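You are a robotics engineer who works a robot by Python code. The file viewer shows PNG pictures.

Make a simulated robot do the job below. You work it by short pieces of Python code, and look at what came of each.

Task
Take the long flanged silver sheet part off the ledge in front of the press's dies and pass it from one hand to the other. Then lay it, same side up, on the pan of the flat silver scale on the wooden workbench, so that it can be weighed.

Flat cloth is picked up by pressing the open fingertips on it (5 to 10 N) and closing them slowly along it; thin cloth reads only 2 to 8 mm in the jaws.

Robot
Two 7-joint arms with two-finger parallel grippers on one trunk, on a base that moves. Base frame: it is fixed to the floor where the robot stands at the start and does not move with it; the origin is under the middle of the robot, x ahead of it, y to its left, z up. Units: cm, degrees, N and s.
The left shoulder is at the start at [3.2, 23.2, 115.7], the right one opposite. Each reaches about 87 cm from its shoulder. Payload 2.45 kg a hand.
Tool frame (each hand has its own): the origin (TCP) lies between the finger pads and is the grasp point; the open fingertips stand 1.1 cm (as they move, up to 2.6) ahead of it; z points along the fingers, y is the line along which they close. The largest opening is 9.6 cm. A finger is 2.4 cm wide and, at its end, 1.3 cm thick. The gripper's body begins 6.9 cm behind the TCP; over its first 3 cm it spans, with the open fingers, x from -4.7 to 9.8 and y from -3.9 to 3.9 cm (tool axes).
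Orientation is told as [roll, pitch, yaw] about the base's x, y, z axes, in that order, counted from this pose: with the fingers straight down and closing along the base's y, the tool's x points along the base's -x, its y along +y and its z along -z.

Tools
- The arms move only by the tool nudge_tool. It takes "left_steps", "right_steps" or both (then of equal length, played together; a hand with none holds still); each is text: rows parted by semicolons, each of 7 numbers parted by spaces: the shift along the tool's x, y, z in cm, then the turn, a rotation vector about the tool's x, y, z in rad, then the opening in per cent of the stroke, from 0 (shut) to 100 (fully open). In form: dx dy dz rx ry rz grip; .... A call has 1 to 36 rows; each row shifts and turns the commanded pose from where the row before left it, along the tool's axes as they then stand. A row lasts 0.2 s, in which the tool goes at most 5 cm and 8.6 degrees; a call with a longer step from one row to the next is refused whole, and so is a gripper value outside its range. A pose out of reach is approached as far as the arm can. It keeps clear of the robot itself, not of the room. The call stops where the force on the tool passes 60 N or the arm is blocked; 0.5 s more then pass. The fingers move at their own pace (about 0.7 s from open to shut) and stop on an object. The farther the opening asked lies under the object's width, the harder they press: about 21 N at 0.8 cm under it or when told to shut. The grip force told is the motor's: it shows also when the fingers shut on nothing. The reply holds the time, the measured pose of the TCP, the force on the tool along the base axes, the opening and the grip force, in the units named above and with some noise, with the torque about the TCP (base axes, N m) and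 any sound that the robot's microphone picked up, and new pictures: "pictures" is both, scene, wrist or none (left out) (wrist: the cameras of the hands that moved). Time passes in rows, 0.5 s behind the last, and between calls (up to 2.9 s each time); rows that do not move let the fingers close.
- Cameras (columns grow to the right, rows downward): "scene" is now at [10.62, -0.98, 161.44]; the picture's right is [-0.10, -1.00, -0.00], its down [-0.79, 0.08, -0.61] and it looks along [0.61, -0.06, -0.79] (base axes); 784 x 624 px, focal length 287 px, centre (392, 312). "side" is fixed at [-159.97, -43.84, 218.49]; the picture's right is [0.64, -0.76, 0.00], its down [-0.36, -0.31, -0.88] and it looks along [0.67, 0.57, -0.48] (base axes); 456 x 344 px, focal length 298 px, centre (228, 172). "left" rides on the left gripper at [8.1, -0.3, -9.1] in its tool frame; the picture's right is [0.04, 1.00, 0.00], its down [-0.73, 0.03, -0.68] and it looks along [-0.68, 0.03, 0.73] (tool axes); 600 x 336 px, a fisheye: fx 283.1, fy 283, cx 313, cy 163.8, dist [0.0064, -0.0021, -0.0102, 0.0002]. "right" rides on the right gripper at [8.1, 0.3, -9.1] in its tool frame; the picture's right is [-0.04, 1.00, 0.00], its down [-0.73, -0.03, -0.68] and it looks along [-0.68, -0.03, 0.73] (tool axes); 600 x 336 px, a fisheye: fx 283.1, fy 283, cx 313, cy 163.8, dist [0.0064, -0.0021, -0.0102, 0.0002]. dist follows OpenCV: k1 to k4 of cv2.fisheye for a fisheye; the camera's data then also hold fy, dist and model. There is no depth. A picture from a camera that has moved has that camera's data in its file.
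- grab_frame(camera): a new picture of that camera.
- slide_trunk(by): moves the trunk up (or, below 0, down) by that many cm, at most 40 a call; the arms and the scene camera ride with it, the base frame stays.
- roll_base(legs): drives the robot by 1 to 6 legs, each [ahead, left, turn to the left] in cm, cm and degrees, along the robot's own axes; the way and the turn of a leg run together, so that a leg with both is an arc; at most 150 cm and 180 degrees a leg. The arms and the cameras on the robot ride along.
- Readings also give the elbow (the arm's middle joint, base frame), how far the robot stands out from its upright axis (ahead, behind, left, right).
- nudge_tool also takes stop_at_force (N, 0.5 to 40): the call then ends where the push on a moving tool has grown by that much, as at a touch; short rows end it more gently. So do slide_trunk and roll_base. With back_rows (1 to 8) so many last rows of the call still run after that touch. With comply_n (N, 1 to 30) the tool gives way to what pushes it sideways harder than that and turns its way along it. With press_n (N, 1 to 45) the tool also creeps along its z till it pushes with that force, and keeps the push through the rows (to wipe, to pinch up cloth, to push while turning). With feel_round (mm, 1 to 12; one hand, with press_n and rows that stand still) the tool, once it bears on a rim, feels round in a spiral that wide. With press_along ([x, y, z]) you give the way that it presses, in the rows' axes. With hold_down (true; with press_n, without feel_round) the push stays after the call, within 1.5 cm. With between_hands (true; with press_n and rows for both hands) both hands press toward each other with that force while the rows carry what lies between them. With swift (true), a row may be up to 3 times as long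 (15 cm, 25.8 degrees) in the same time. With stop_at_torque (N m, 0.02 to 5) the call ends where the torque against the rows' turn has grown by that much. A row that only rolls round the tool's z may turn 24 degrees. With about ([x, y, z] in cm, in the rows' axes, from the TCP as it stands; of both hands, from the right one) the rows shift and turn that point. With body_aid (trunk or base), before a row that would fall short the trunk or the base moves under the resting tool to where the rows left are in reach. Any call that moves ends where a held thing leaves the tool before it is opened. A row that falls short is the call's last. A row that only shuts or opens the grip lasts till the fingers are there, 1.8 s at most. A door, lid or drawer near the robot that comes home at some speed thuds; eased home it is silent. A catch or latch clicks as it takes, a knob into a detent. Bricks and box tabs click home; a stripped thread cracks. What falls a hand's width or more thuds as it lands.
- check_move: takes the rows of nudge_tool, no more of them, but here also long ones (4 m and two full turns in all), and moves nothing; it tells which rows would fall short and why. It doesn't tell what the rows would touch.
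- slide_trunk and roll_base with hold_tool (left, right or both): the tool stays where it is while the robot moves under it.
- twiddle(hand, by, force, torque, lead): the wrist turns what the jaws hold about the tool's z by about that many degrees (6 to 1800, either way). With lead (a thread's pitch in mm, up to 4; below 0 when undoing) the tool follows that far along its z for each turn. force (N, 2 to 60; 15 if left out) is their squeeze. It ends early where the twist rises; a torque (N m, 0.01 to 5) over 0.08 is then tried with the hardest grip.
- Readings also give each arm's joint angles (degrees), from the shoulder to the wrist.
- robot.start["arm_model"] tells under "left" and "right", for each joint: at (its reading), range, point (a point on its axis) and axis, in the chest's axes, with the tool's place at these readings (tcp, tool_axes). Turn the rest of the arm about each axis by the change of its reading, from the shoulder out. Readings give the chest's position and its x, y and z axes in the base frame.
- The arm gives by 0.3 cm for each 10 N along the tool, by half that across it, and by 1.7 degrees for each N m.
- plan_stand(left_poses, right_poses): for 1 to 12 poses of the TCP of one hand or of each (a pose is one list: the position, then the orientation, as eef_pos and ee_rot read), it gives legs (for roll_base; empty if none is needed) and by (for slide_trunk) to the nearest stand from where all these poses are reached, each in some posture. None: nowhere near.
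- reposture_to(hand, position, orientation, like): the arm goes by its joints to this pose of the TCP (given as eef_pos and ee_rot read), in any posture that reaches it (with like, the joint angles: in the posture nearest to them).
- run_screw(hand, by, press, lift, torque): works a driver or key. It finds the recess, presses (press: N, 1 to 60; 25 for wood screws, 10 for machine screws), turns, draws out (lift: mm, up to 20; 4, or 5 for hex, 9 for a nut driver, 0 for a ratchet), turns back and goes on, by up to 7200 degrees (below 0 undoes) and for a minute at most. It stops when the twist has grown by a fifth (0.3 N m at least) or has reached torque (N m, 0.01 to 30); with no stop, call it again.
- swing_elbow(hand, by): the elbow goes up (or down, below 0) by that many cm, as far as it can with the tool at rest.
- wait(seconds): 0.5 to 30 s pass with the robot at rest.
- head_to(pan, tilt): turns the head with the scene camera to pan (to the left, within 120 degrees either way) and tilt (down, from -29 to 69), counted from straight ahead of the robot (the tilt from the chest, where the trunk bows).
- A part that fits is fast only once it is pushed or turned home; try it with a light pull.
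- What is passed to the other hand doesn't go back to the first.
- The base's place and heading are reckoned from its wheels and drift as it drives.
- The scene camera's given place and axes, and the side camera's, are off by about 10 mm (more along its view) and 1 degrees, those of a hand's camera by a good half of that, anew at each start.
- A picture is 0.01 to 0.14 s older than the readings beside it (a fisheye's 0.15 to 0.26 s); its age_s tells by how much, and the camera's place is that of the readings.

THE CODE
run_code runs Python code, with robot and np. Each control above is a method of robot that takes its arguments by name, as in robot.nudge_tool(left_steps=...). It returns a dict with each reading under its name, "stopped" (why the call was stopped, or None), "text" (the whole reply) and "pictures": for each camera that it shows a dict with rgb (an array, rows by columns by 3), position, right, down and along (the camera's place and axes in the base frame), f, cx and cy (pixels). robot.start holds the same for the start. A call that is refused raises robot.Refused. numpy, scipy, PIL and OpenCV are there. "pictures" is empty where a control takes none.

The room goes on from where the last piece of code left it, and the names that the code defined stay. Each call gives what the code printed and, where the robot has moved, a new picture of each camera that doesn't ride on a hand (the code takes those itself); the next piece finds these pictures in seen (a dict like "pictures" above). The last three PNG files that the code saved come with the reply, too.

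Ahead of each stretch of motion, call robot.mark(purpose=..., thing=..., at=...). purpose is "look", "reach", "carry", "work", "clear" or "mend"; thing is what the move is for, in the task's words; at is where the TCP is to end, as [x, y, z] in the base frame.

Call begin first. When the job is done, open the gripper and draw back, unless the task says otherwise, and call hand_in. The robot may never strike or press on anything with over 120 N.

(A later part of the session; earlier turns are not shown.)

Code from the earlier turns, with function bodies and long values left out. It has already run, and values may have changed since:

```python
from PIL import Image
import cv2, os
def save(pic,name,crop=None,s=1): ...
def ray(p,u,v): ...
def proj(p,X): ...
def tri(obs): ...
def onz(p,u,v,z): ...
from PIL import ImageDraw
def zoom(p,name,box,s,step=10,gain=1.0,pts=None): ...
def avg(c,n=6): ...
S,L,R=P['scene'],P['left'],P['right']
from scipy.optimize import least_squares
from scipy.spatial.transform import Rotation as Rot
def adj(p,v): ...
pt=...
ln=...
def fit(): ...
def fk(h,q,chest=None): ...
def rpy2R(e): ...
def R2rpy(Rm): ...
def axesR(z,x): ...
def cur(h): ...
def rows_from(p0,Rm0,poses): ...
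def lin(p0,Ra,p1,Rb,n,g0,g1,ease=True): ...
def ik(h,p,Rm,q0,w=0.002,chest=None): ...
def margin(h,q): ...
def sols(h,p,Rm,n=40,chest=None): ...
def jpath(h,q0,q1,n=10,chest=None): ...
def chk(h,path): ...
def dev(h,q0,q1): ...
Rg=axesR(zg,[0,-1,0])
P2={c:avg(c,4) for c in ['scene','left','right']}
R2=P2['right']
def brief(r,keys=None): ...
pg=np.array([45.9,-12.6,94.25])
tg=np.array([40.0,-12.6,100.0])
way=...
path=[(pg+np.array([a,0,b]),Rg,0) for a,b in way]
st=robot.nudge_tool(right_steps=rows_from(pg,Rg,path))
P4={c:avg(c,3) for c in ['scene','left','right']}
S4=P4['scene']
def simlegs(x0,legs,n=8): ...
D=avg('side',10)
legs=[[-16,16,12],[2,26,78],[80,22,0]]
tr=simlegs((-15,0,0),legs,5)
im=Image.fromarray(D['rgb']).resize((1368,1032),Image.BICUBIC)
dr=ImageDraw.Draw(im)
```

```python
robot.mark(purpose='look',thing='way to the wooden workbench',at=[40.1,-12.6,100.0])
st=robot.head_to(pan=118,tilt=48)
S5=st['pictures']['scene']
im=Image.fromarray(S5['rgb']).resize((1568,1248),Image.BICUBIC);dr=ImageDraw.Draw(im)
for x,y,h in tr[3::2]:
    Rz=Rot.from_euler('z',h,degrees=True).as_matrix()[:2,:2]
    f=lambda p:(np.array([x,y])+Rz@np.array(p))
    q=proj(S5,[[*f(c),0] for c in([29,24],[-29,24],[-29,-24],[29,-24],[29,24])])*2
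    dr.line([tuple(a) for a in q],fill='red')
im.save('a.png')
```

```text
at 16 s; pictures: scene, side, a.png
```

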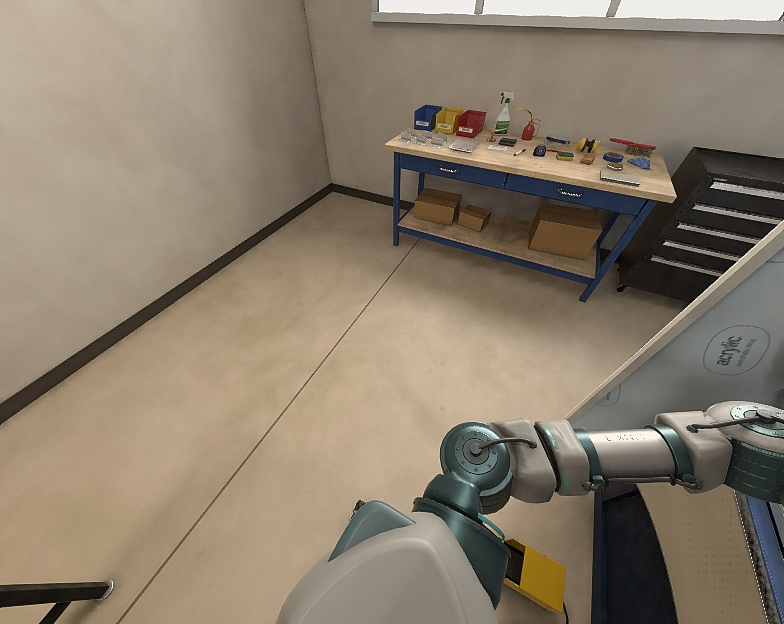

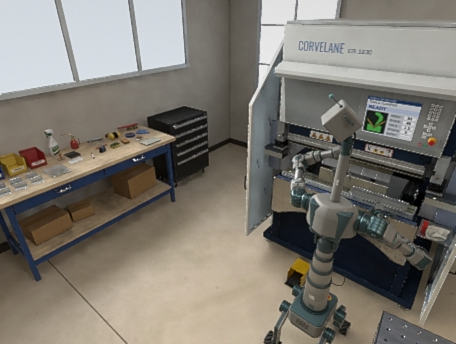

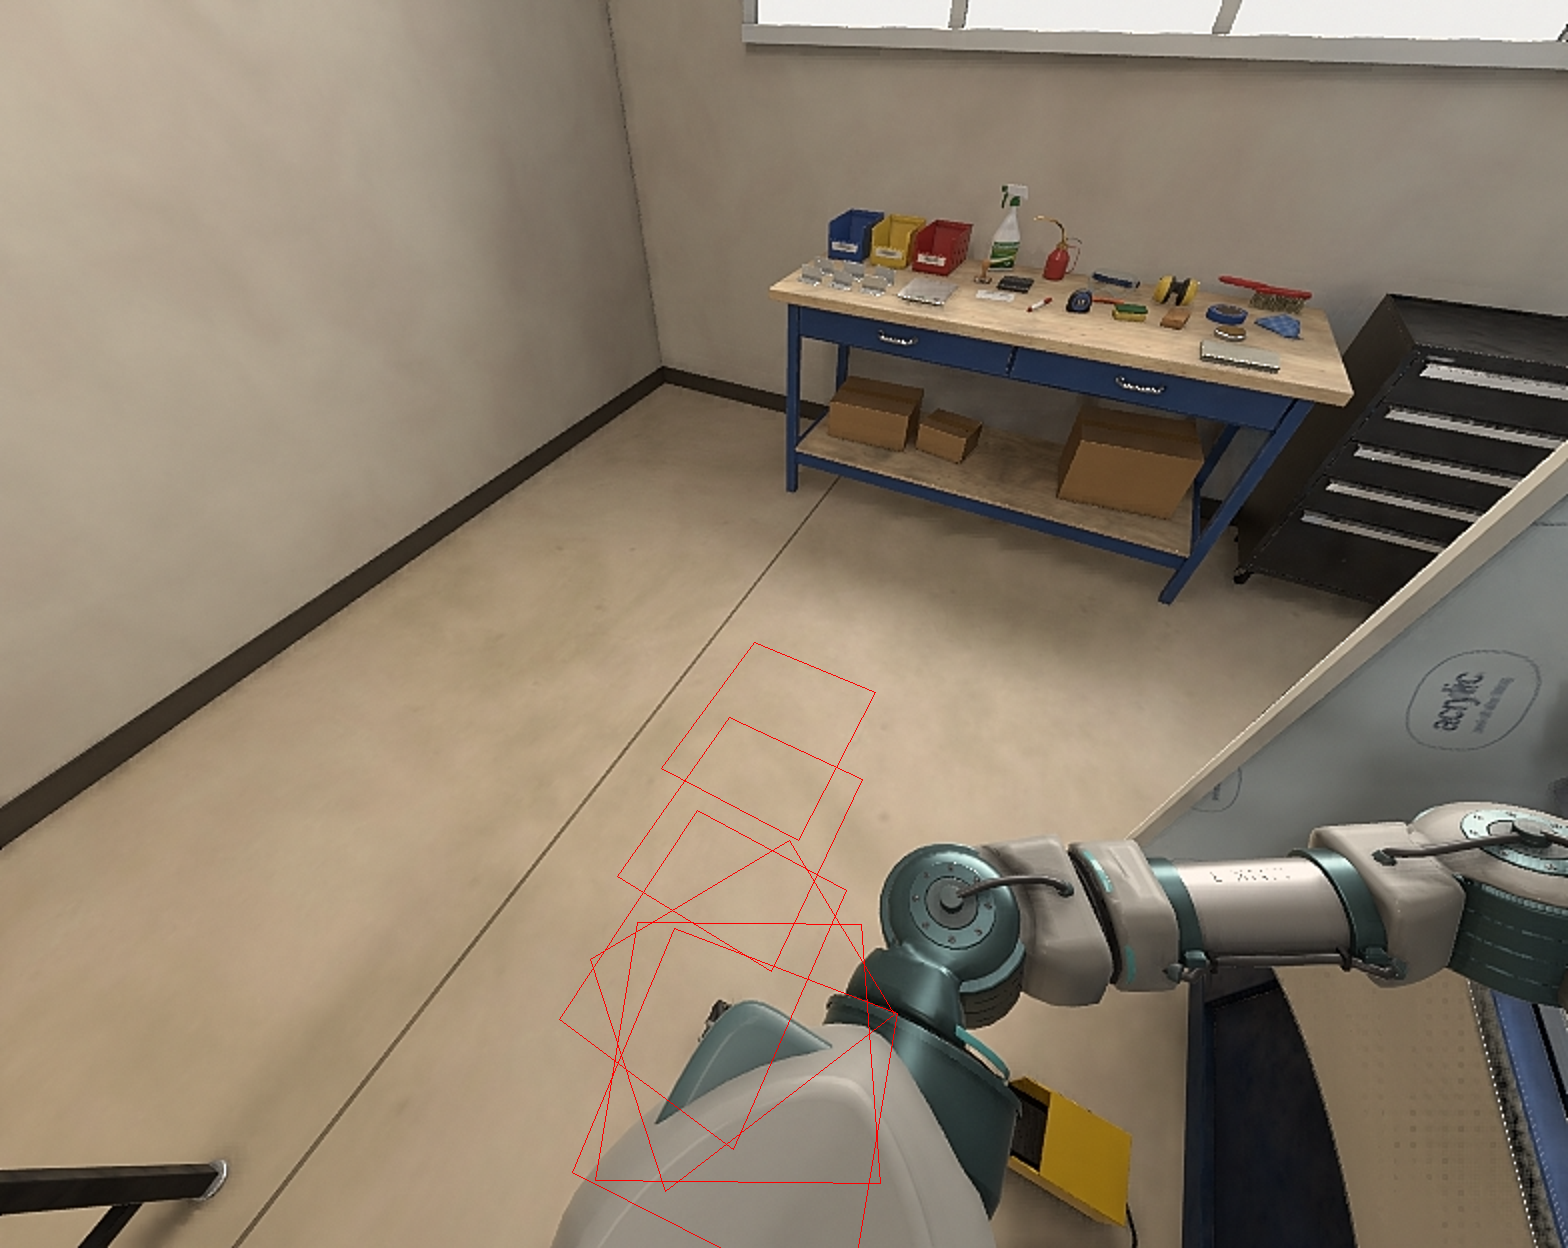

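```python
S5=avg('scene',6)
zoom(S5,'a.png',(380,100,540,175),10,gain=1.1)
zoom(S5,'b.png',(540,125,690,215),8,gain=1.1)
print('benchFR',tri([(S5,675,197),(D,175,137.5)]))
print('legL',tri([(S5,396,245),(D,38,280)]),'legR',tri([(S5,583,301),(D,172.5,201)]))
print('scale',tri([(S5,449,148),(D,53.5,176)]),tri([(S5,471.5,151),(D,70.5,170)]),tri([(S5,478.5,142),(D,60.5,163.5)]),tri([(S5,457,139),(D,43,169.5)]))
print('weld leg',onz(S5,110,590,0))
```

```text
benchFR (array([ 47.12, 211.31,  88.78]), [0.06, 0.06])
legL (array([-124.6 ,  216.62,   -0.82]), [0.49, 0.49]) legR (array([ 42.24, 222.05,  -2.52]), [0.48, 0.48])
scale (array([-84.76, 219.15,  91.03]), [0.13, 0.13]) (array([-69.3 , 220.85,  90.56]), [0.3, 0.3]) (array([-69.96, 239.39,  91.15]), [0.07, 0.07]) (array([-85.82, 238.52,  91.29]), [0.09, 0.09])
weld leg [-116.   -51.4    0. ]
at 16 s; pictures: a.png, b.png
```

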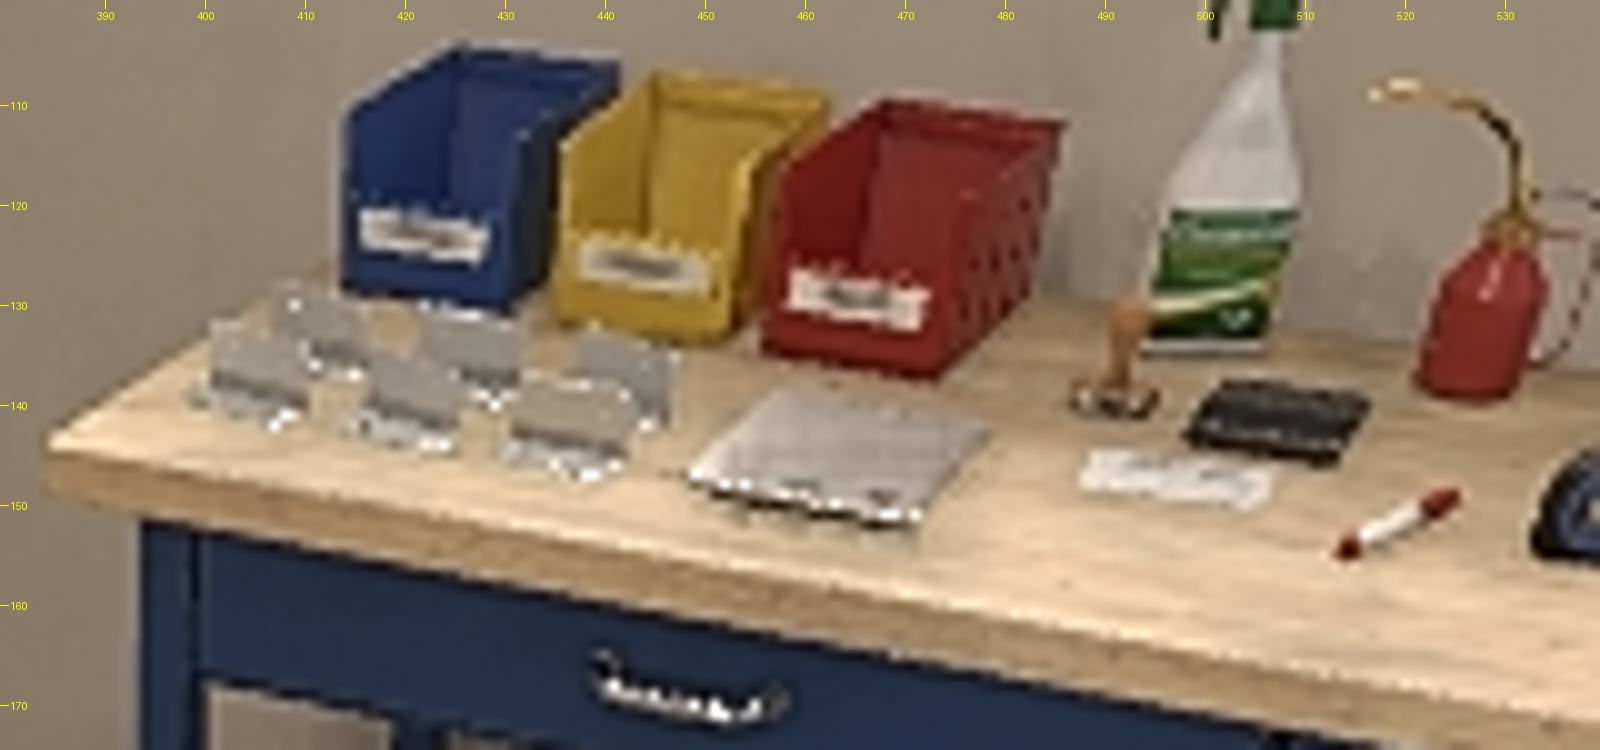

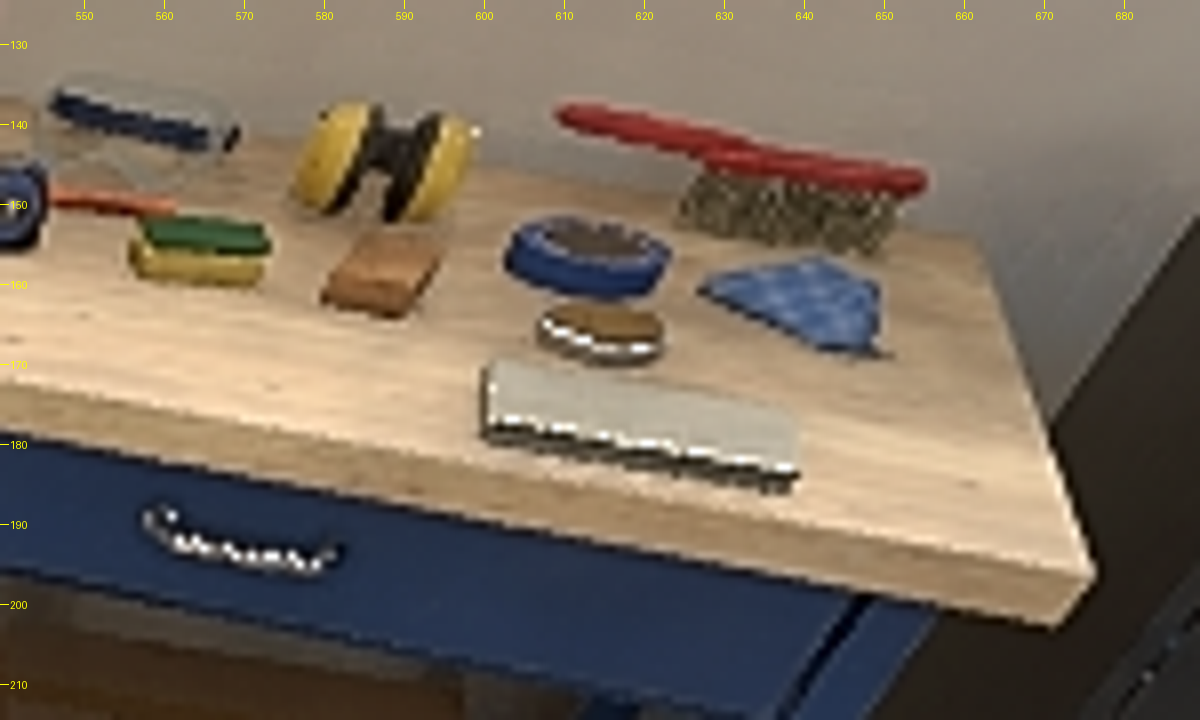

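```python
robot.mark(purpose='carry',thing='long flanged silver sheet part',at=[-65.0,193.0,100.0])
st=robot.head_to(pan=0,tilt=47)
st=robot.roll_base(legs=[[-16,16,12],[2,26,78],[107,28,0]]);brief(st)
P6={c:avg(c,5) for c in ['scene','left','right','side']}
zoom(P6['left'],'b.png',(0,0,600,336),2,gain=1.1,step=20)
```

```text
stopped: None
  t: 29.0
  left_eef_pos: [-91.39, 179.16, 117.09]
  left_ee_rot: [-0.1, 0.2, 91.0]
  left_ft_force: [0.1, 0.0, -0.8]
  left_ft_torque: [-0.03, -0.03, -0.01]
  left_gripper_width: 9.6
  left_gripper_force: 0.1
  left_joint angles: [108.0, 31.6, -70.7, 100.0, -71.6, 113.7, -105.5]
  left_elbow: [-117.99, 167.38, 124.43]
  right_eef_pos: [-67.01, 190.75, 100.13]
  right_ee_rot: [-89.9, 0.2, -159.1]
  right_ft_force: [0.8, 0.8, -4.5]
  right_ft_torque: [-0.22, -0.1, 0.0]
  right_gripper_width: 0.12
  right_gripper_force: 17.6
  right_joint angles: [38.2, 47.3, -55.5, 126.0, -23.6, -45.1, -15.2]
  right_elbow: [-31.98, 155.18, 96.08]
  robot x, y, heading: [-78.56, 135.57, 90.7]
  chest position: [-78.8, 137.34, 115.73]
  cut short: leg 2
at 29 s; pictures: scene, side, b.png
```

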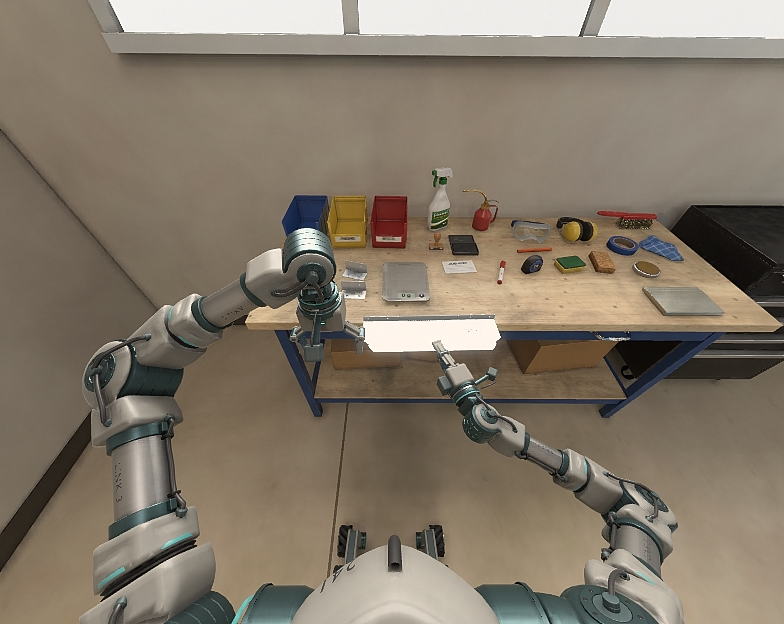

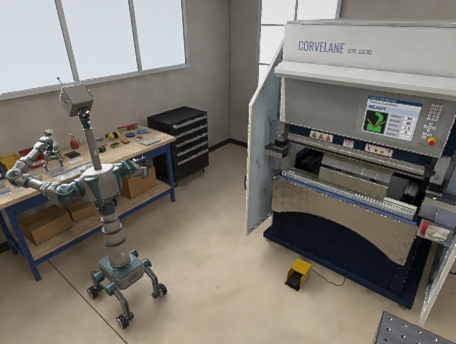

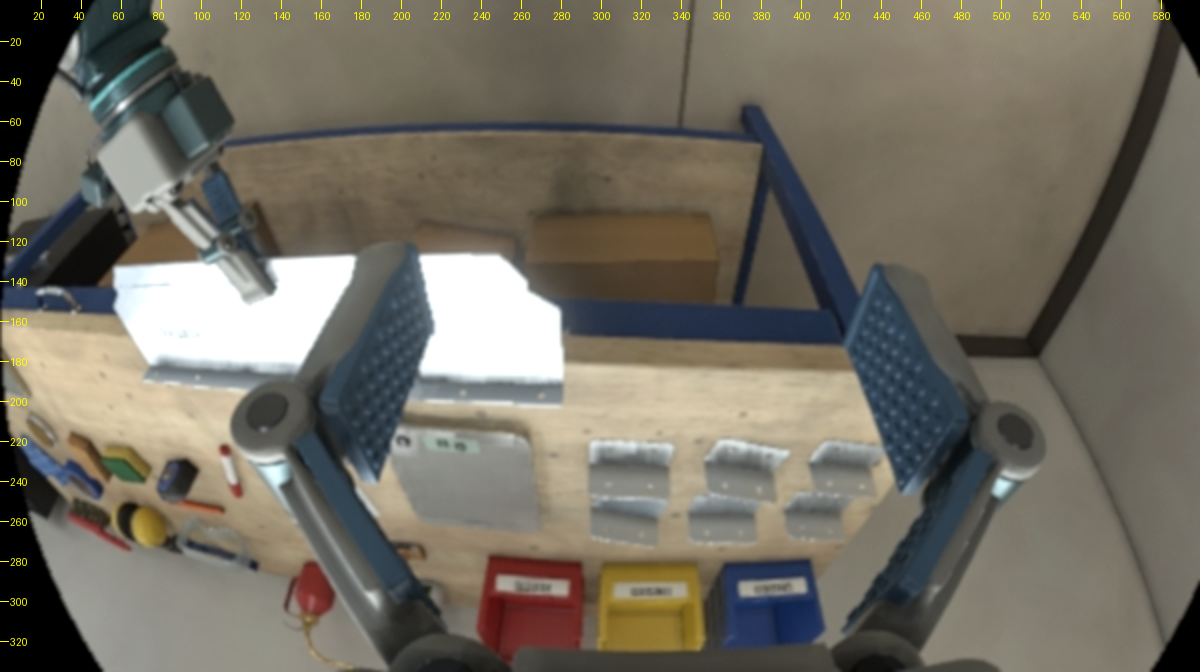

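```python
print(st['text'][-300:])
S6,L6=P6['scene'],P6['left']
zoom(S6,'a.png',(330,225,490,320),10,gain=1.1)
zoom(L6,'b.png',(180,170,360,290),9,gain=1.1)
```

```text
travel left (down, up): [-32.5, 24.2]
robot x, y, heading: [-78.56, 135.57, 90.7]
stands out: [57.7, 30.6, 46.2, 54.5]
chest position: [-78.8, 137.34, 115.73]
chest axes: [[-0.0164, 0.9979, -0.0626], [-0.9999, -0.0164, -0.0003], [-0.0013, 0.0626, 0.998]]
head pan, tilt: [0.0, 47.1]
cut short: leg 2
at 29 s; pictures: a.png, b.png
```

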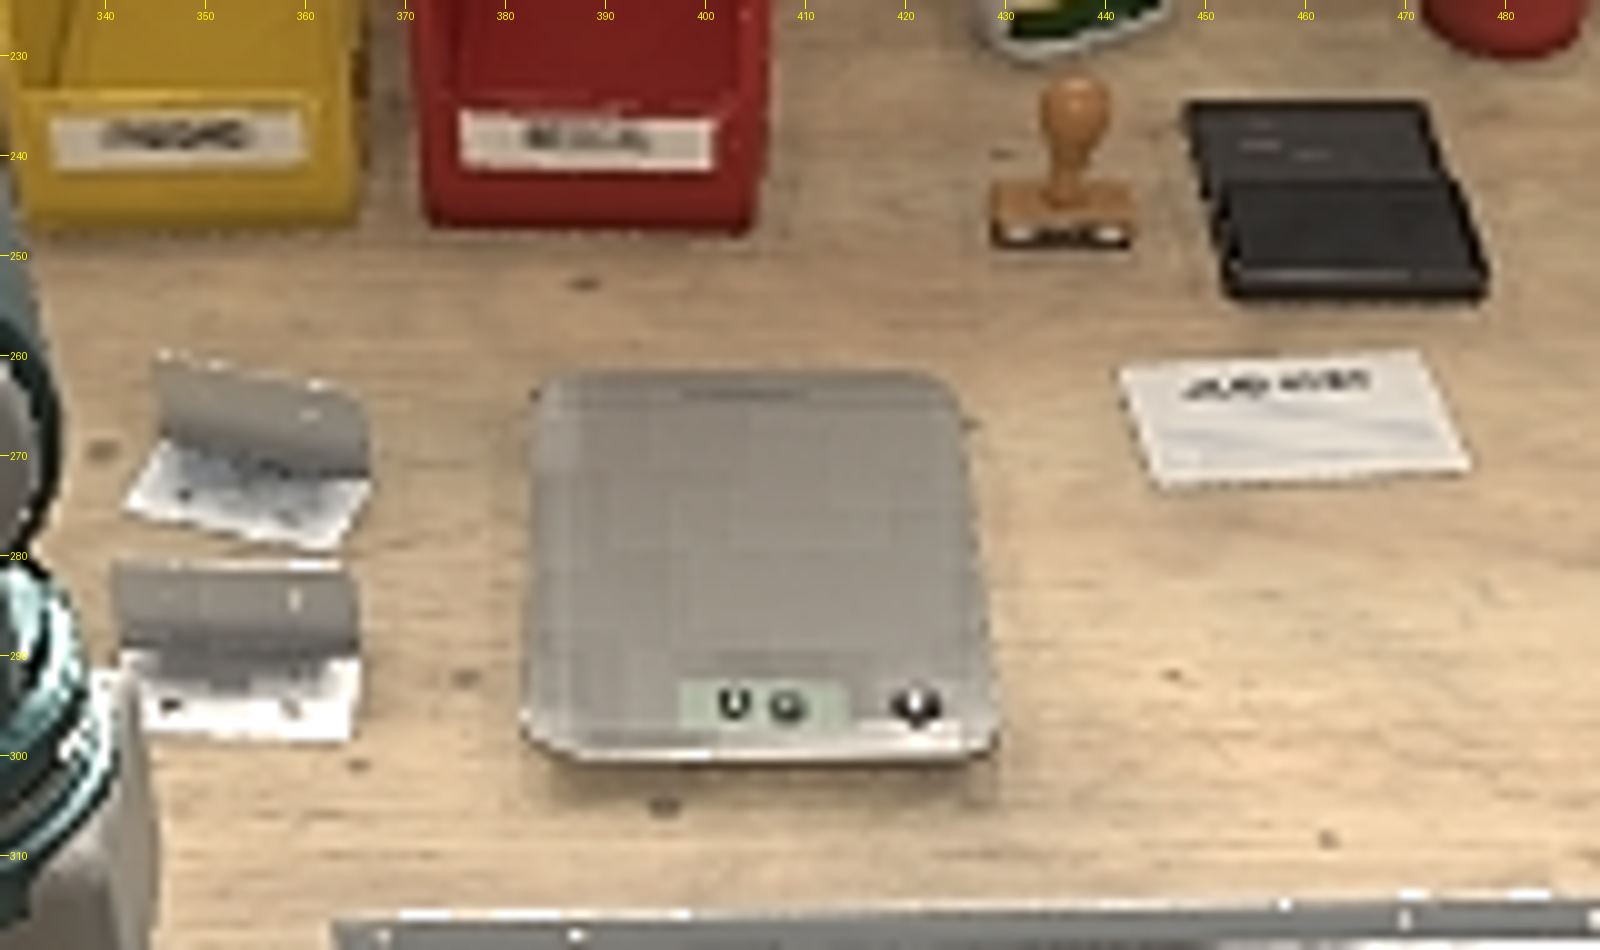

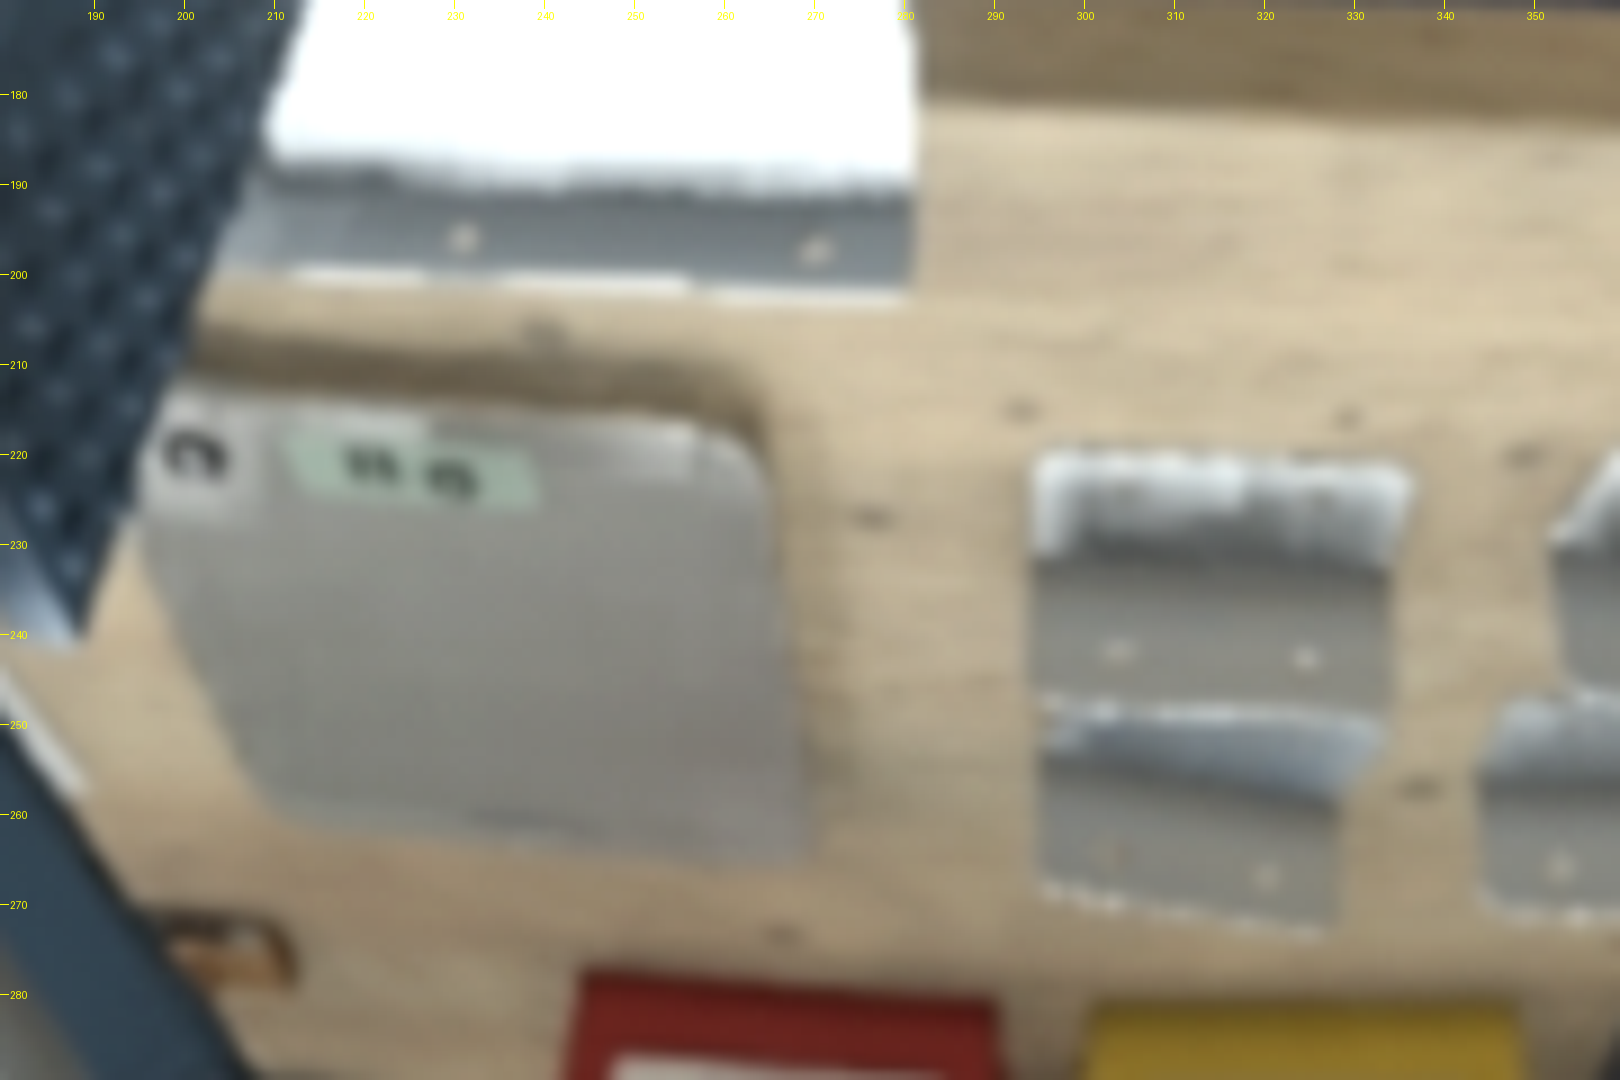

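```python
R6=P6['right']
print(S6['position'],L6['position'],R6['position'])
zoom(R6,'c.png',(280,0,480,180),7,gain=1.1)
for n,(a,b) in dict(knot1=((396,305),(240,206.5)),knot2=((376,292.3),(276.5,227)),knot3=((365.3,301),(293,215)),knot4=((388,252.8),(266.5,273.3)),key=((421,295),(201,220)),dispL=((397.3,292.5),(239.5,226)),logo=((404,263.7),(239,261)),brk1=((359,284.3),(303.7,242)),brk2=((360.5,265.7),(303,264.5)),brkF=((364.5,298.5),(295,220)),binFR=((404.5,248),(244,277.5))).items():
    print(n,tri([(S6,*a),(L6,*b)]))
```

```text
[-78.9  147.06 162.18] [-90.79 171.   126.14] [-56.33 185.16  99.83]
knot1 (array([-78.58, 215.61,  91.15]), [0.01, 0.01])
knot2 (array([-85.8 , 221.35,  91.66]), [0.05, 0.05])
knot3 (array([-89.32, 217.28,  91.3 ]), [0.04, 0.04])
knot4 (array([-82.02, 244.19,  92.2 ]), [0.05, 0.05])
key (array([-69.98, 218.49,  93.25]), [0.03, 0.03])
dispL (array([-78.18, 219.9 ,  93.01]), [0.01, 0.01])
logo (array([-75.62, 235.98,  93.09]), [0.04, 0.04])
brk1 (array([-91.7 , 222.13,  94.68]), [0.05, 0.05])
brk2 (array([-91.92, 231.94,  95.09]), [0.06, 0.06])
brkF (array([-89.68, 217.85,  92.05]), [0.15, 0.15])
binFR (array([-75.3 , 246.71,  92.89]), [0.0, 0.0])
at 29 s; pictures: c.png
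```

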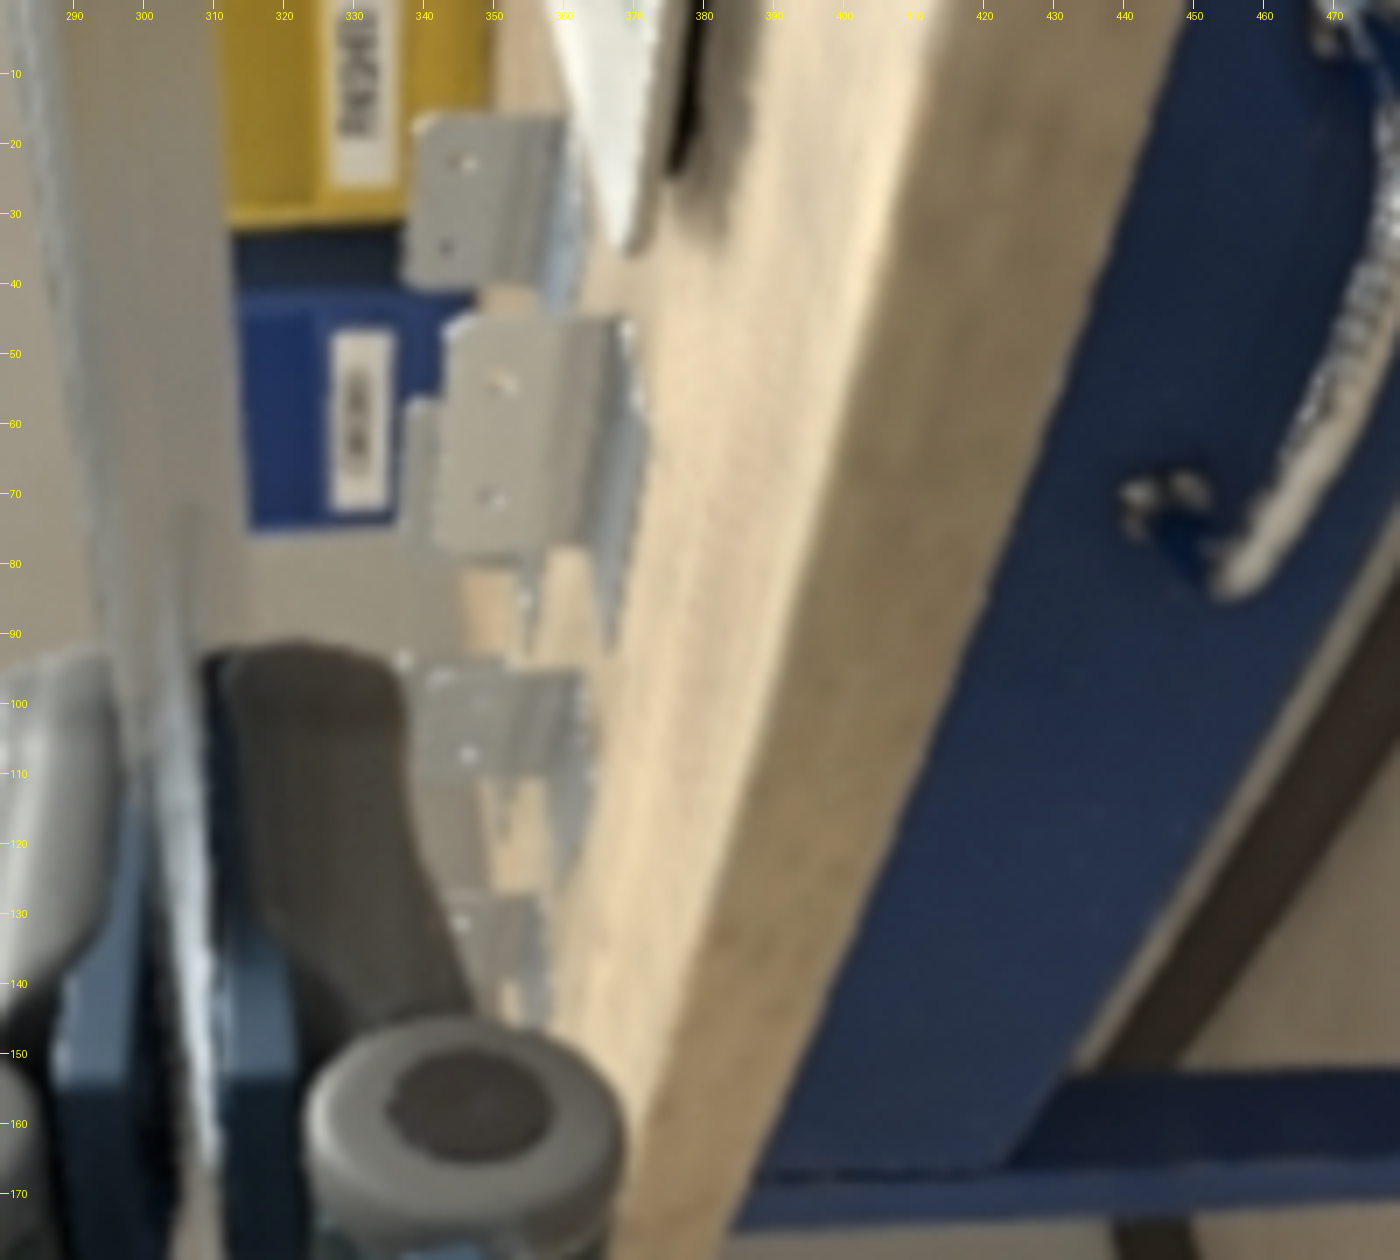

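```python
def camadj(p,v,w=None):
    B=np.stack([p['right'],p['down'],p['along']],1)
    u=np.r_[B@v[:3],B@v[3:6]]
    if w is not None:u=u+w
    return adj(p,u)
pics={'S':(S,0),'L':(L,1),'R':(R,2),'S2':(P2['scene'],0),'L2':(P2['left'],1),'R2':(R2,2),'S6':(S6,0),'L6':(L6,1),'R6':(R6,2)}
PT={k:list(v) for k,v in pt.items()};LN={k:list(v) for k,v in ln.items()}
PT['hole2']+=[('R2',306,90),('L2',243.5,193)];PT['hole1']+=[('R2',309,116.5),('L2',276,194.5)]
PT['backtopL']+=[('R2',303.5,124),('L2',285,199)];PT['screw1']+=[('R2',339,160),('L2',284,149.5)];PT['screw2']+=[('R2',334,207.5)]
PT['frontL']+=[('L2',260.5,137)];PT['holeR']+=[('L2',105,185.5)]
LN['partF']+=[('R2',310,12),('R2',314,90),('R2',317,145),('L2',125,138),('L2',235,137)]
LN['apronF']+=[('R2',374,142),('R2',366,180),('R2',355,214),('L2',152,116.5),('L2',328,116)]
PT.update(knot1=[('S6',396,305),('L6',240,206.5)],knot2=[('S6',376,292.3),('L6',276.5,227)],knot3=[('S6',365.3,301),('L6',293,215)],knot4=[('S6',388,252.8),('L6',266.5,273.3)],knot5=[('S6',339.7,269.6),('L6',337.3,257)],
 key=[('S6',421,295),('L6',201,220)],dispL=[('S6',397.3,292.5),('L6',239.5,226)],logo=[('S6',404,263.7),('L6',239,261)],
 b1h1=[('S6',359,284.3),('L6',303.7,242),('R6',351,54)],b1h2=[('L6',324.7,242.7),('R6',349.5,71)],b2h1=[('S6',360.5,265.7),('L6',303,264.5),('R6',345.5,22.5)],b2h2=[('L6',320.3,266.7),('R6',343.5,35)],
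 b1top=[('S6',364.7,281),('L6',294.3,248),('R6',344,44.5)],b2top=[('S6',365.5,263.5),('L6',295,269),('R6',339.5,16)],
 ph1=[('S6',368,318),('L6',270.3,197.3)],ph2=[('S6',387,318),('L6',231,196)])
names=list(PT);lns=list(LN);pk=list(pics)
x0=np.concatenate([np.zeros(18),np.zeros(6*len(pk)),np.zeros(4)]+[tri([(pics[c][0],u,v) for c,u,v in PT[k]])[0] for k in names]+[[48,92] for k in lns])
def unpack(x):
    C={}
    for i,c in enumerate(pk):
        p,m=pics[c];w=x[18+6*i:24+6*i].copy()
        if c.endswith('2'): w[:2]+=x[72:74];w[5]+=x[74]
        C[c]=camadj(p,x[6*m:6*m+6],w)
    o=76;X={}
    for k in names:X[k]=x[o:o+3];o+=3
    return C,X,o
def res(x):
    C,X,o=unpack(x)
    r=list(x[0:3]/0.8)+list(x[3:6]/0.7)+list(x[6:18]/.4)+list(x[18:72]/0.12)+list(x[72:75]/0.3)
    for k in names:
        for c,u,v in PT[k]: r+=list((proj(C[c],X[k])[0]-[u,v])/0.6)
    yaw=np.radians(x[75])
    for k in lns:
        a=np.array([x[o],0,x[o+1]]);o+=2;d=np.array([-np.sin(yaw),np.cos(yaw),0])
        for c,u,v in LN[k]:
            O,Dd=ray(C[c],u,v);n=np.cross(a-O,d);n/=np.linalg.norm(n);r.append(Dd@n*285/0.7)
    for a,b in(('frontL','frontR'),('bendL','bendR'),('frontL','bendL'),('backtopL','backtopR'),('hole1','hole2'),('hole1','holeR'),('knot1','knot2'),('knot1','knot3'),('knot1','knot4'),('knot1','knot5'),('key','dispL'),('key','logo'),('b1h1','b1h2'),('b1h1','b2h1'),('b1h1','b2h2'),('b1top','b2top')): r.append((X[a][2]-X[b][2])/.04)
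    r.append((X['frontL'][2]-94.3)/0.12)
    return np.array(r)
s=least_squares(res,x0,loss='soft_l1',max_nfev=40);x=s.x;C,X,o=unpack(x)
CAL={'scene':x[0:6].copy(),'left':x[6:12].copy(),'right':x[12:18].copy()}
print(x[:18].reshape(3,6).round(2),x[72:76].round(2),np.sqrt(np.mean(s.fun**2)))
for k in names:print(k,X[k].round(2))
```

```text
[[-0.47  0.43 -1.22  0.24  0.55 -0.  ]
 [-0.19  0.    0.35  0.16 -0.03 -0.22]
 [ 0.16  0.46  0.24  0.04  0.01  0.4 ]] [-0.16  0.02 -0.09  0.65] 0.5371956325066409
frontL [45.09  4.76 94.34]
bendL [46.9   6.17 94.35]
notchL [47.71  6.2  94.44]
cornerL [49.14  8.03 94.12]
backtopL [56.14  8.18 96.17]
hole1 [56.02  6.48 95.31]
hole2 [56.1   1.04 95.32]
backtopR [ 56.58 -29.81  96.18]
holeR [ 56.48 -28.52  95.31]
frontR [ 45.5  -26.94  94.34]
bendR [ 47.36 -28.25  94.35]
apronR [ 45.31 -39.53  89.05]
blueFR [ 47.53 -38.32  88.97]
blueBR [ 51.01 -38.39  88.81]
railFR [ 50.18 -34.84  94.37]
holderBR [ 62.91 -34.73  94.23]
screw1 [49.6   7.71 91.48]
screw2 [49.35 26.96 91.58]
screw3 [48.97 45.9  91.87]
dieTopL [ 55.45  37.13 106.06]
knot1 [-78.16 216.66  90.13]
knot2 [-85.51 223.2   90.13]
knot3 [-89.14 218.52  90.13]
knot4 [-81.5  247.77  90.13]
knot5 [-100.63  236.07   90.13]
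key [-69.11 220.34  91.71]
dispL [-77.67 221.45  91.71]
logo [-74.99 238.16  91.71]
b1h1 [-91.6  223.99  93.28]
b1h2 [-96.16 224.09  93.27]
b2h1 [-91.87 234.61  93.28]
b2h2 [-96.16 235.7   93.28]
b1top [-89.59 224.38  94.62]
b2top [-89.94 234.33  94.62]
ph1 [-86.38 201.23 100.34]
ph2 [-80.86 200.98 100.73]
at 29 s; pictures: none, as the robot has not moved
```

```python
def cal(c,p): return camadj(p,CAL[c])
S6c,L6c=C['S6'],C['L6']
def topview(p,z,box,s=10):
    x0,x1,y0,y1=box
    xs=np.arange(x0,x1,1/s);ys=np.arange(y1,y0,-1/s)
    G=np.stack(np.meshgrid(xs,ys),-1);Q=np.concatenate([G,np.full(G.shape[:2]+(1,),z)],-1).reshape(-1,3)
    uv=proj(p,Q).reshape(G.shape).astype(np.float32)
    im=Image.fromarray(cv2.remap(p['rgb'],uv[...,0],uv[...,1],cv2.INTER_CUBIC));d=ImageDraw.Draw(im)
    for x in range(int(np.ceil(x0/5)*5),int(x1),5): d.line([(x-x0)*s,0,(x-x0)*s,8],fill='yellow');d.text(((x-x0)*s-8,10),str(x),fill='yellow')
    for y in range(int(np.ceil(y0/5)*5),int(y1),5): d.line([0,(y1-y)*s,8,(y1-y)*s],fill='yellow');d.text((10,(y1-y)*s-5),str(y),fill='yellow')
    return im,(lambda q:((q[0]-x0)*s,(y1-q[1])*s))
print('pan',[onz(S6c,u,v,91.7)[:2].tolist() for u,v in((381.5,296),(383.2,266),(404,261.3),(425.7,266),(429,296),(405,300))])
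print('panL',[onz(L6c,u,v,91.7)[:2].tolist() for u,v in((265,226),(269.5,260),(240,263.7),(203,248),(235,215.5))])
print('bin',onz(S6c,372,247.3,90.1),onz(S6c,404.5,248,90.1),'stamp',onz(S6c,428.7,249.3,90.1),onz(S6c,442.5,249.3,90.1),'pad',onz(S6c,452,254.5,90.1))
print('edge',onz(S6c,300,322,90.1),onz(S6c,700,324,90.1),onz(L6c,300,181.5,90.1))
box=(-110,-40,200,265)
outline=np.array([[-15.85,-5.5],[-17.2,-3.7],[-17.2,-2.9],[-19,-1.5],[-19,5.6],[19,5.6],[19,-1.5],[17.2,-2.9],[17.2,-3.7],[15.85,-5.5],[-15.85,-5.5]])
im,f=topview(S6c,91.7,box,16);d=ImageDraw.Draw(im)
for cx,cy,a,col in((-74.8,229.5,90,'red'),(-74.0,229.5,55,'blue'),(-73.5,230,-48,'green')):
    Rz=Rot.from_euler('z',a,degrees=True).as_matrix()[:2,:2]
    d.line([f(np.array([cx,cy])+Rz@q) for q in outline],fill=col,width=2)
im.save('a.png')
```

```text
pan [[-83.3, 219.54], [-83.22, 236.68], [-74.9, 239.88], [-66.32, 236.99], [-66.35, 219.83], [-74.97, 217.66]]
panL [[-83.28, 220.82], [-83.27, 236.16], [-75.06, 239.6], [-66.33, 232.85], [-77.23, 217.75]]
bin [-88.6  251.71  90.1 ] [-74.4  251.47  90.1 ] stamp [-63.9 250.7  90.1] [-57.9  250.82  90.1 ] pad [-54.26 247.11  90.1 ]
edge [-110.16  208.25   90.1 ] [ 24.11 209.49  90.1 ] [-90.34 208.38  90.1 ]
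at 29 s; pictures: a.png
```

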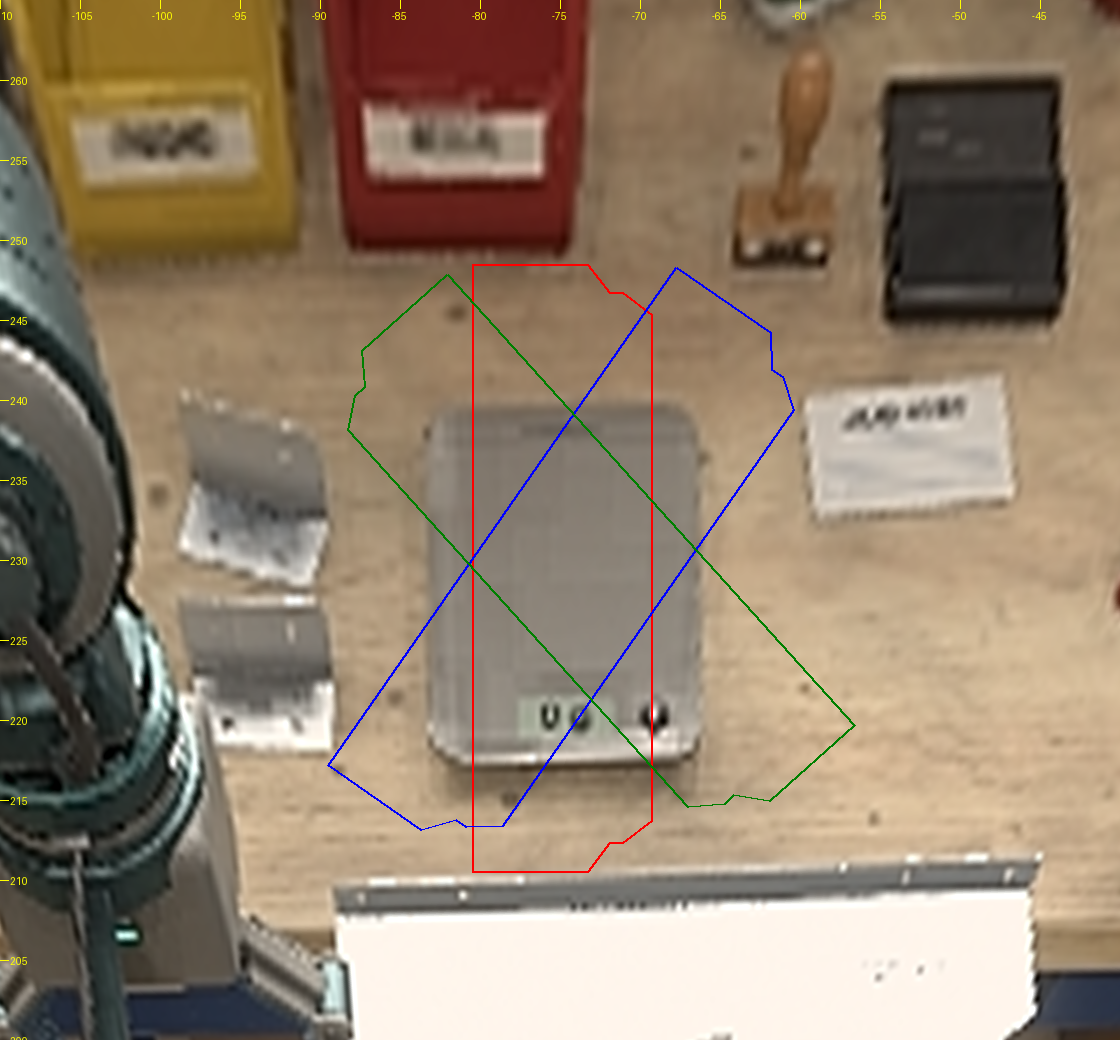

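```python
from matplotlib.path import Path as MP
```

```text
Traceback (most recent call last):
  File "code27", line 2, in <module>
    from matplotlib.path import Path as MP
ModuleNotFoundError: No module named 'matplotlib'
at 29 s; pictures: none, as the robot has not moved
```

```python
def pdist(poly,q): return -cv2.pointPolygonTest(poly.astype(np.float32),(float(q[0]),float(q[1])),True)
brk=[(-89.6,224.4),(-89.9,234.3),(-91,229.5),(-94,235.3)]
out=[]
for a in range(0,-56,-5):
  best=None
  Rz=Rot.from_euler('z',a,degrees=True).as_matrix()[:2,:2]
  for cx in np.arange(-76,-67,.25):
    for cy in np.arange(227,236,.25):
        po=outline@Rz.T+[cx,cy]
        cb=min(pdist(po,q) for q in brk[:2]);cbin=251.5-po[:,1].max();ck=pdist(po,(-69.1,220.3))-1.3;cd=pdist(po,(-72,221.5))
        if cb>2.5 and cbin>2.5 and ck>0.7:
            off=np.hypot((cx+74.8)/8.5,(cy-228.8)/11)
            if best is None or off<best[0]:best=(round(off,2),a,cx,cy,round(cb,1),round(cbin,1),round(ck,1),round(cd,1))
  print(best)
# fingertip reach from right camera
def toolpt(pc,pos,Rm,u,v,axis,val):
    o,d=ray(pc,u,v);o=Rm.T@(o-pos);d=Rm.T@d;return (o+d*(val-o[axis])/d[axis]).round(2)
pos,Rm=cur('right');pc=cal('right',R6)
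print('closed tips',toolpt(pc,pos,Rm,295,93.5,0,1.2),toolpt(pc,pos,Rm,309,92.5,0,1.2),'pad rear',toolpt(pc,pos,Rm,298,154,0,1.2),toolpt(pc,pos,Rm,312,153.5,0,1.2),toolpt(pc,pos,Rm,302,198,0,-1.2))
print('2.9 tips',toolpt(pc,pos,Rm,274,94.5,0,1.2),toolpt(pc,pos,Rm,339,91,0,1.2),toolpt(pc,pos,Rm,280,135,0,-1.2))
print('open tips',toolpt(pc,pos,Rm,196,118,0,1.2),toolpt(pc,pos,Rm,420,108,0,1.2),toolpt(pc,pos,Rm,209.5,155,0,-1.2),toolpt(pc,pos,Rm,410,150,0,-1.2))
```

```text
(np.float64(0.74), 0, np.float64(-68.5), np.float64(228.0), 2.5, np.float64(17.9), 0.9, 1.0)
(np.float64(0.71), -5, np.float64(-68.75), np.float64(228.25), 2.6, np.float64(16.0), 1.2, 1.5)
(np.float64(0.68), -10, np.float64(-69.0), np.float64(228.25), 2.6, np.float64(14.4), 1.0, 1.7)
(np.float64(0.65), -15, np.float64(-69.25), np.float64(228.25), 2.5, np.float64(12.9), 0.8, 1.7)
(np.float64(0.62), -20, np.float64(-70.0), np.float64(231.5), 2.5, np.float64(8.2), 3.4, 4.6)
(np.float64(0.54), -25, np.float64(-70.25), np.float64(229.75), 2.6, np.float64(8.6), 1.3, 2.7)
(np.float64(0.49), -30, np.float64(-70.75), np.float64(230.0), 2.5, np.float64(7.2), 0.8, 2.5)
(np.float64(0.38), -35, np.float64(-73.0), np.float64(232.25), 2.5, np.float64(3.8), 0.8, 2.7)
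(np.float64(0.5), -40, np.float64(-71.5), np.float64(232.25), 4.8, np.float64(2.7), 0.8, 3.1)
(np.float64(0.67), -45, np.float64(-69.5), np.float64(231.5), 7.0, np.float64(2.6), 0.8, 3.3)
(np.float64(0.82), -50, np.float64(-68.0), np.float64(230.75), 9.0, np.float64(2.6), 0.8, 3.5)
None
closed tips [ 1.2  -0.59  2.46] [1.2  0.06 2.49] pad rear [ 1.2  -0.28 -1.86] [ 1.2   0.19 -1.86] [-1.2  -0.33 -1.79]
2.9 tips [ 1.2  -1.57  2.48] [1.2  1.45 2.53] [-1.2  -1.57  2.5 ]
open tips [ 1.2  -4.99  0.91] [1.2  4.89 0.93] [-1.2  -5.08  1.15] [-1.2   4.84  0.95]
at 29 s; pictures: none, as the robot has not moved
```

```python
def Tm(p,Rm): T=np.eye(4);T[:3,:3]=Rm;T[:3,3]=p;return T
def ap(T,Q): Q=np.atleast_2d(np.array(Q,float));return Q@T[:3,:3].T+T[:3,3]
# part frame: u along length (to robot's right), n toward flange, w up; origin underside centre
Tp0=Tm([50.82,-10.82,94.03],Rot.from_euler('z',0.68-90,degrees=True).as_matrix())
F={k:ap(np.linalg.inv(Tp0),X[k])[0] for k in['frontL','bendL','notchL','cornerL','backtopL','hole1','hole2','backtopR','holeR','frontR','bendR']}
for k in F:print(k,F[k].round(2))
TA0=Tm([45.96-0.16,-12.57,94.33],Rg)
TAp=np.linalg.inv(TA0)@Tp0
Tp=Tm(*cur('right'))@TAp
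zoom(S6c,'a.png',(350,305,515,365),9,gain=0.9,pts=ap(Tp,list(F.values())))
zoom(L6c,'b.png',(45,110,295,215),6,gain=0.9,pts=ap(Tp,list(F.values())))
edge=[[u,n,w] for u in(-19,-15,-10,-5,0,5) for n,w in((5.55,0),(5.55,2.15),(-5.5,0.15))]
zoom(C['R6'],'c.png',(260,0,360,260),5,gain=1,pts=ap(Tp,edge))
```

```text
frontL [-15.64  -5.55   0.31]
bendL [-17.04  -3.72   0.32]
notchL [-17.06  -2.91   0.41]
cornerL [-18.87  -1.45   0.09]
backtopL [-18.94   5.55   2.14]
hole1 [-17.24   5.41   1.28]
hole2 [-11.8    5.42   1.29]
backtopR [19.06  5.53  2.15]
holeR [17.76  5.45  1.28]
frontR [16.06 -5.51  0.31]
bendR [17.38 -3.67  0.32]
at 29 s; pictures: a.png, b.png, c.png
```

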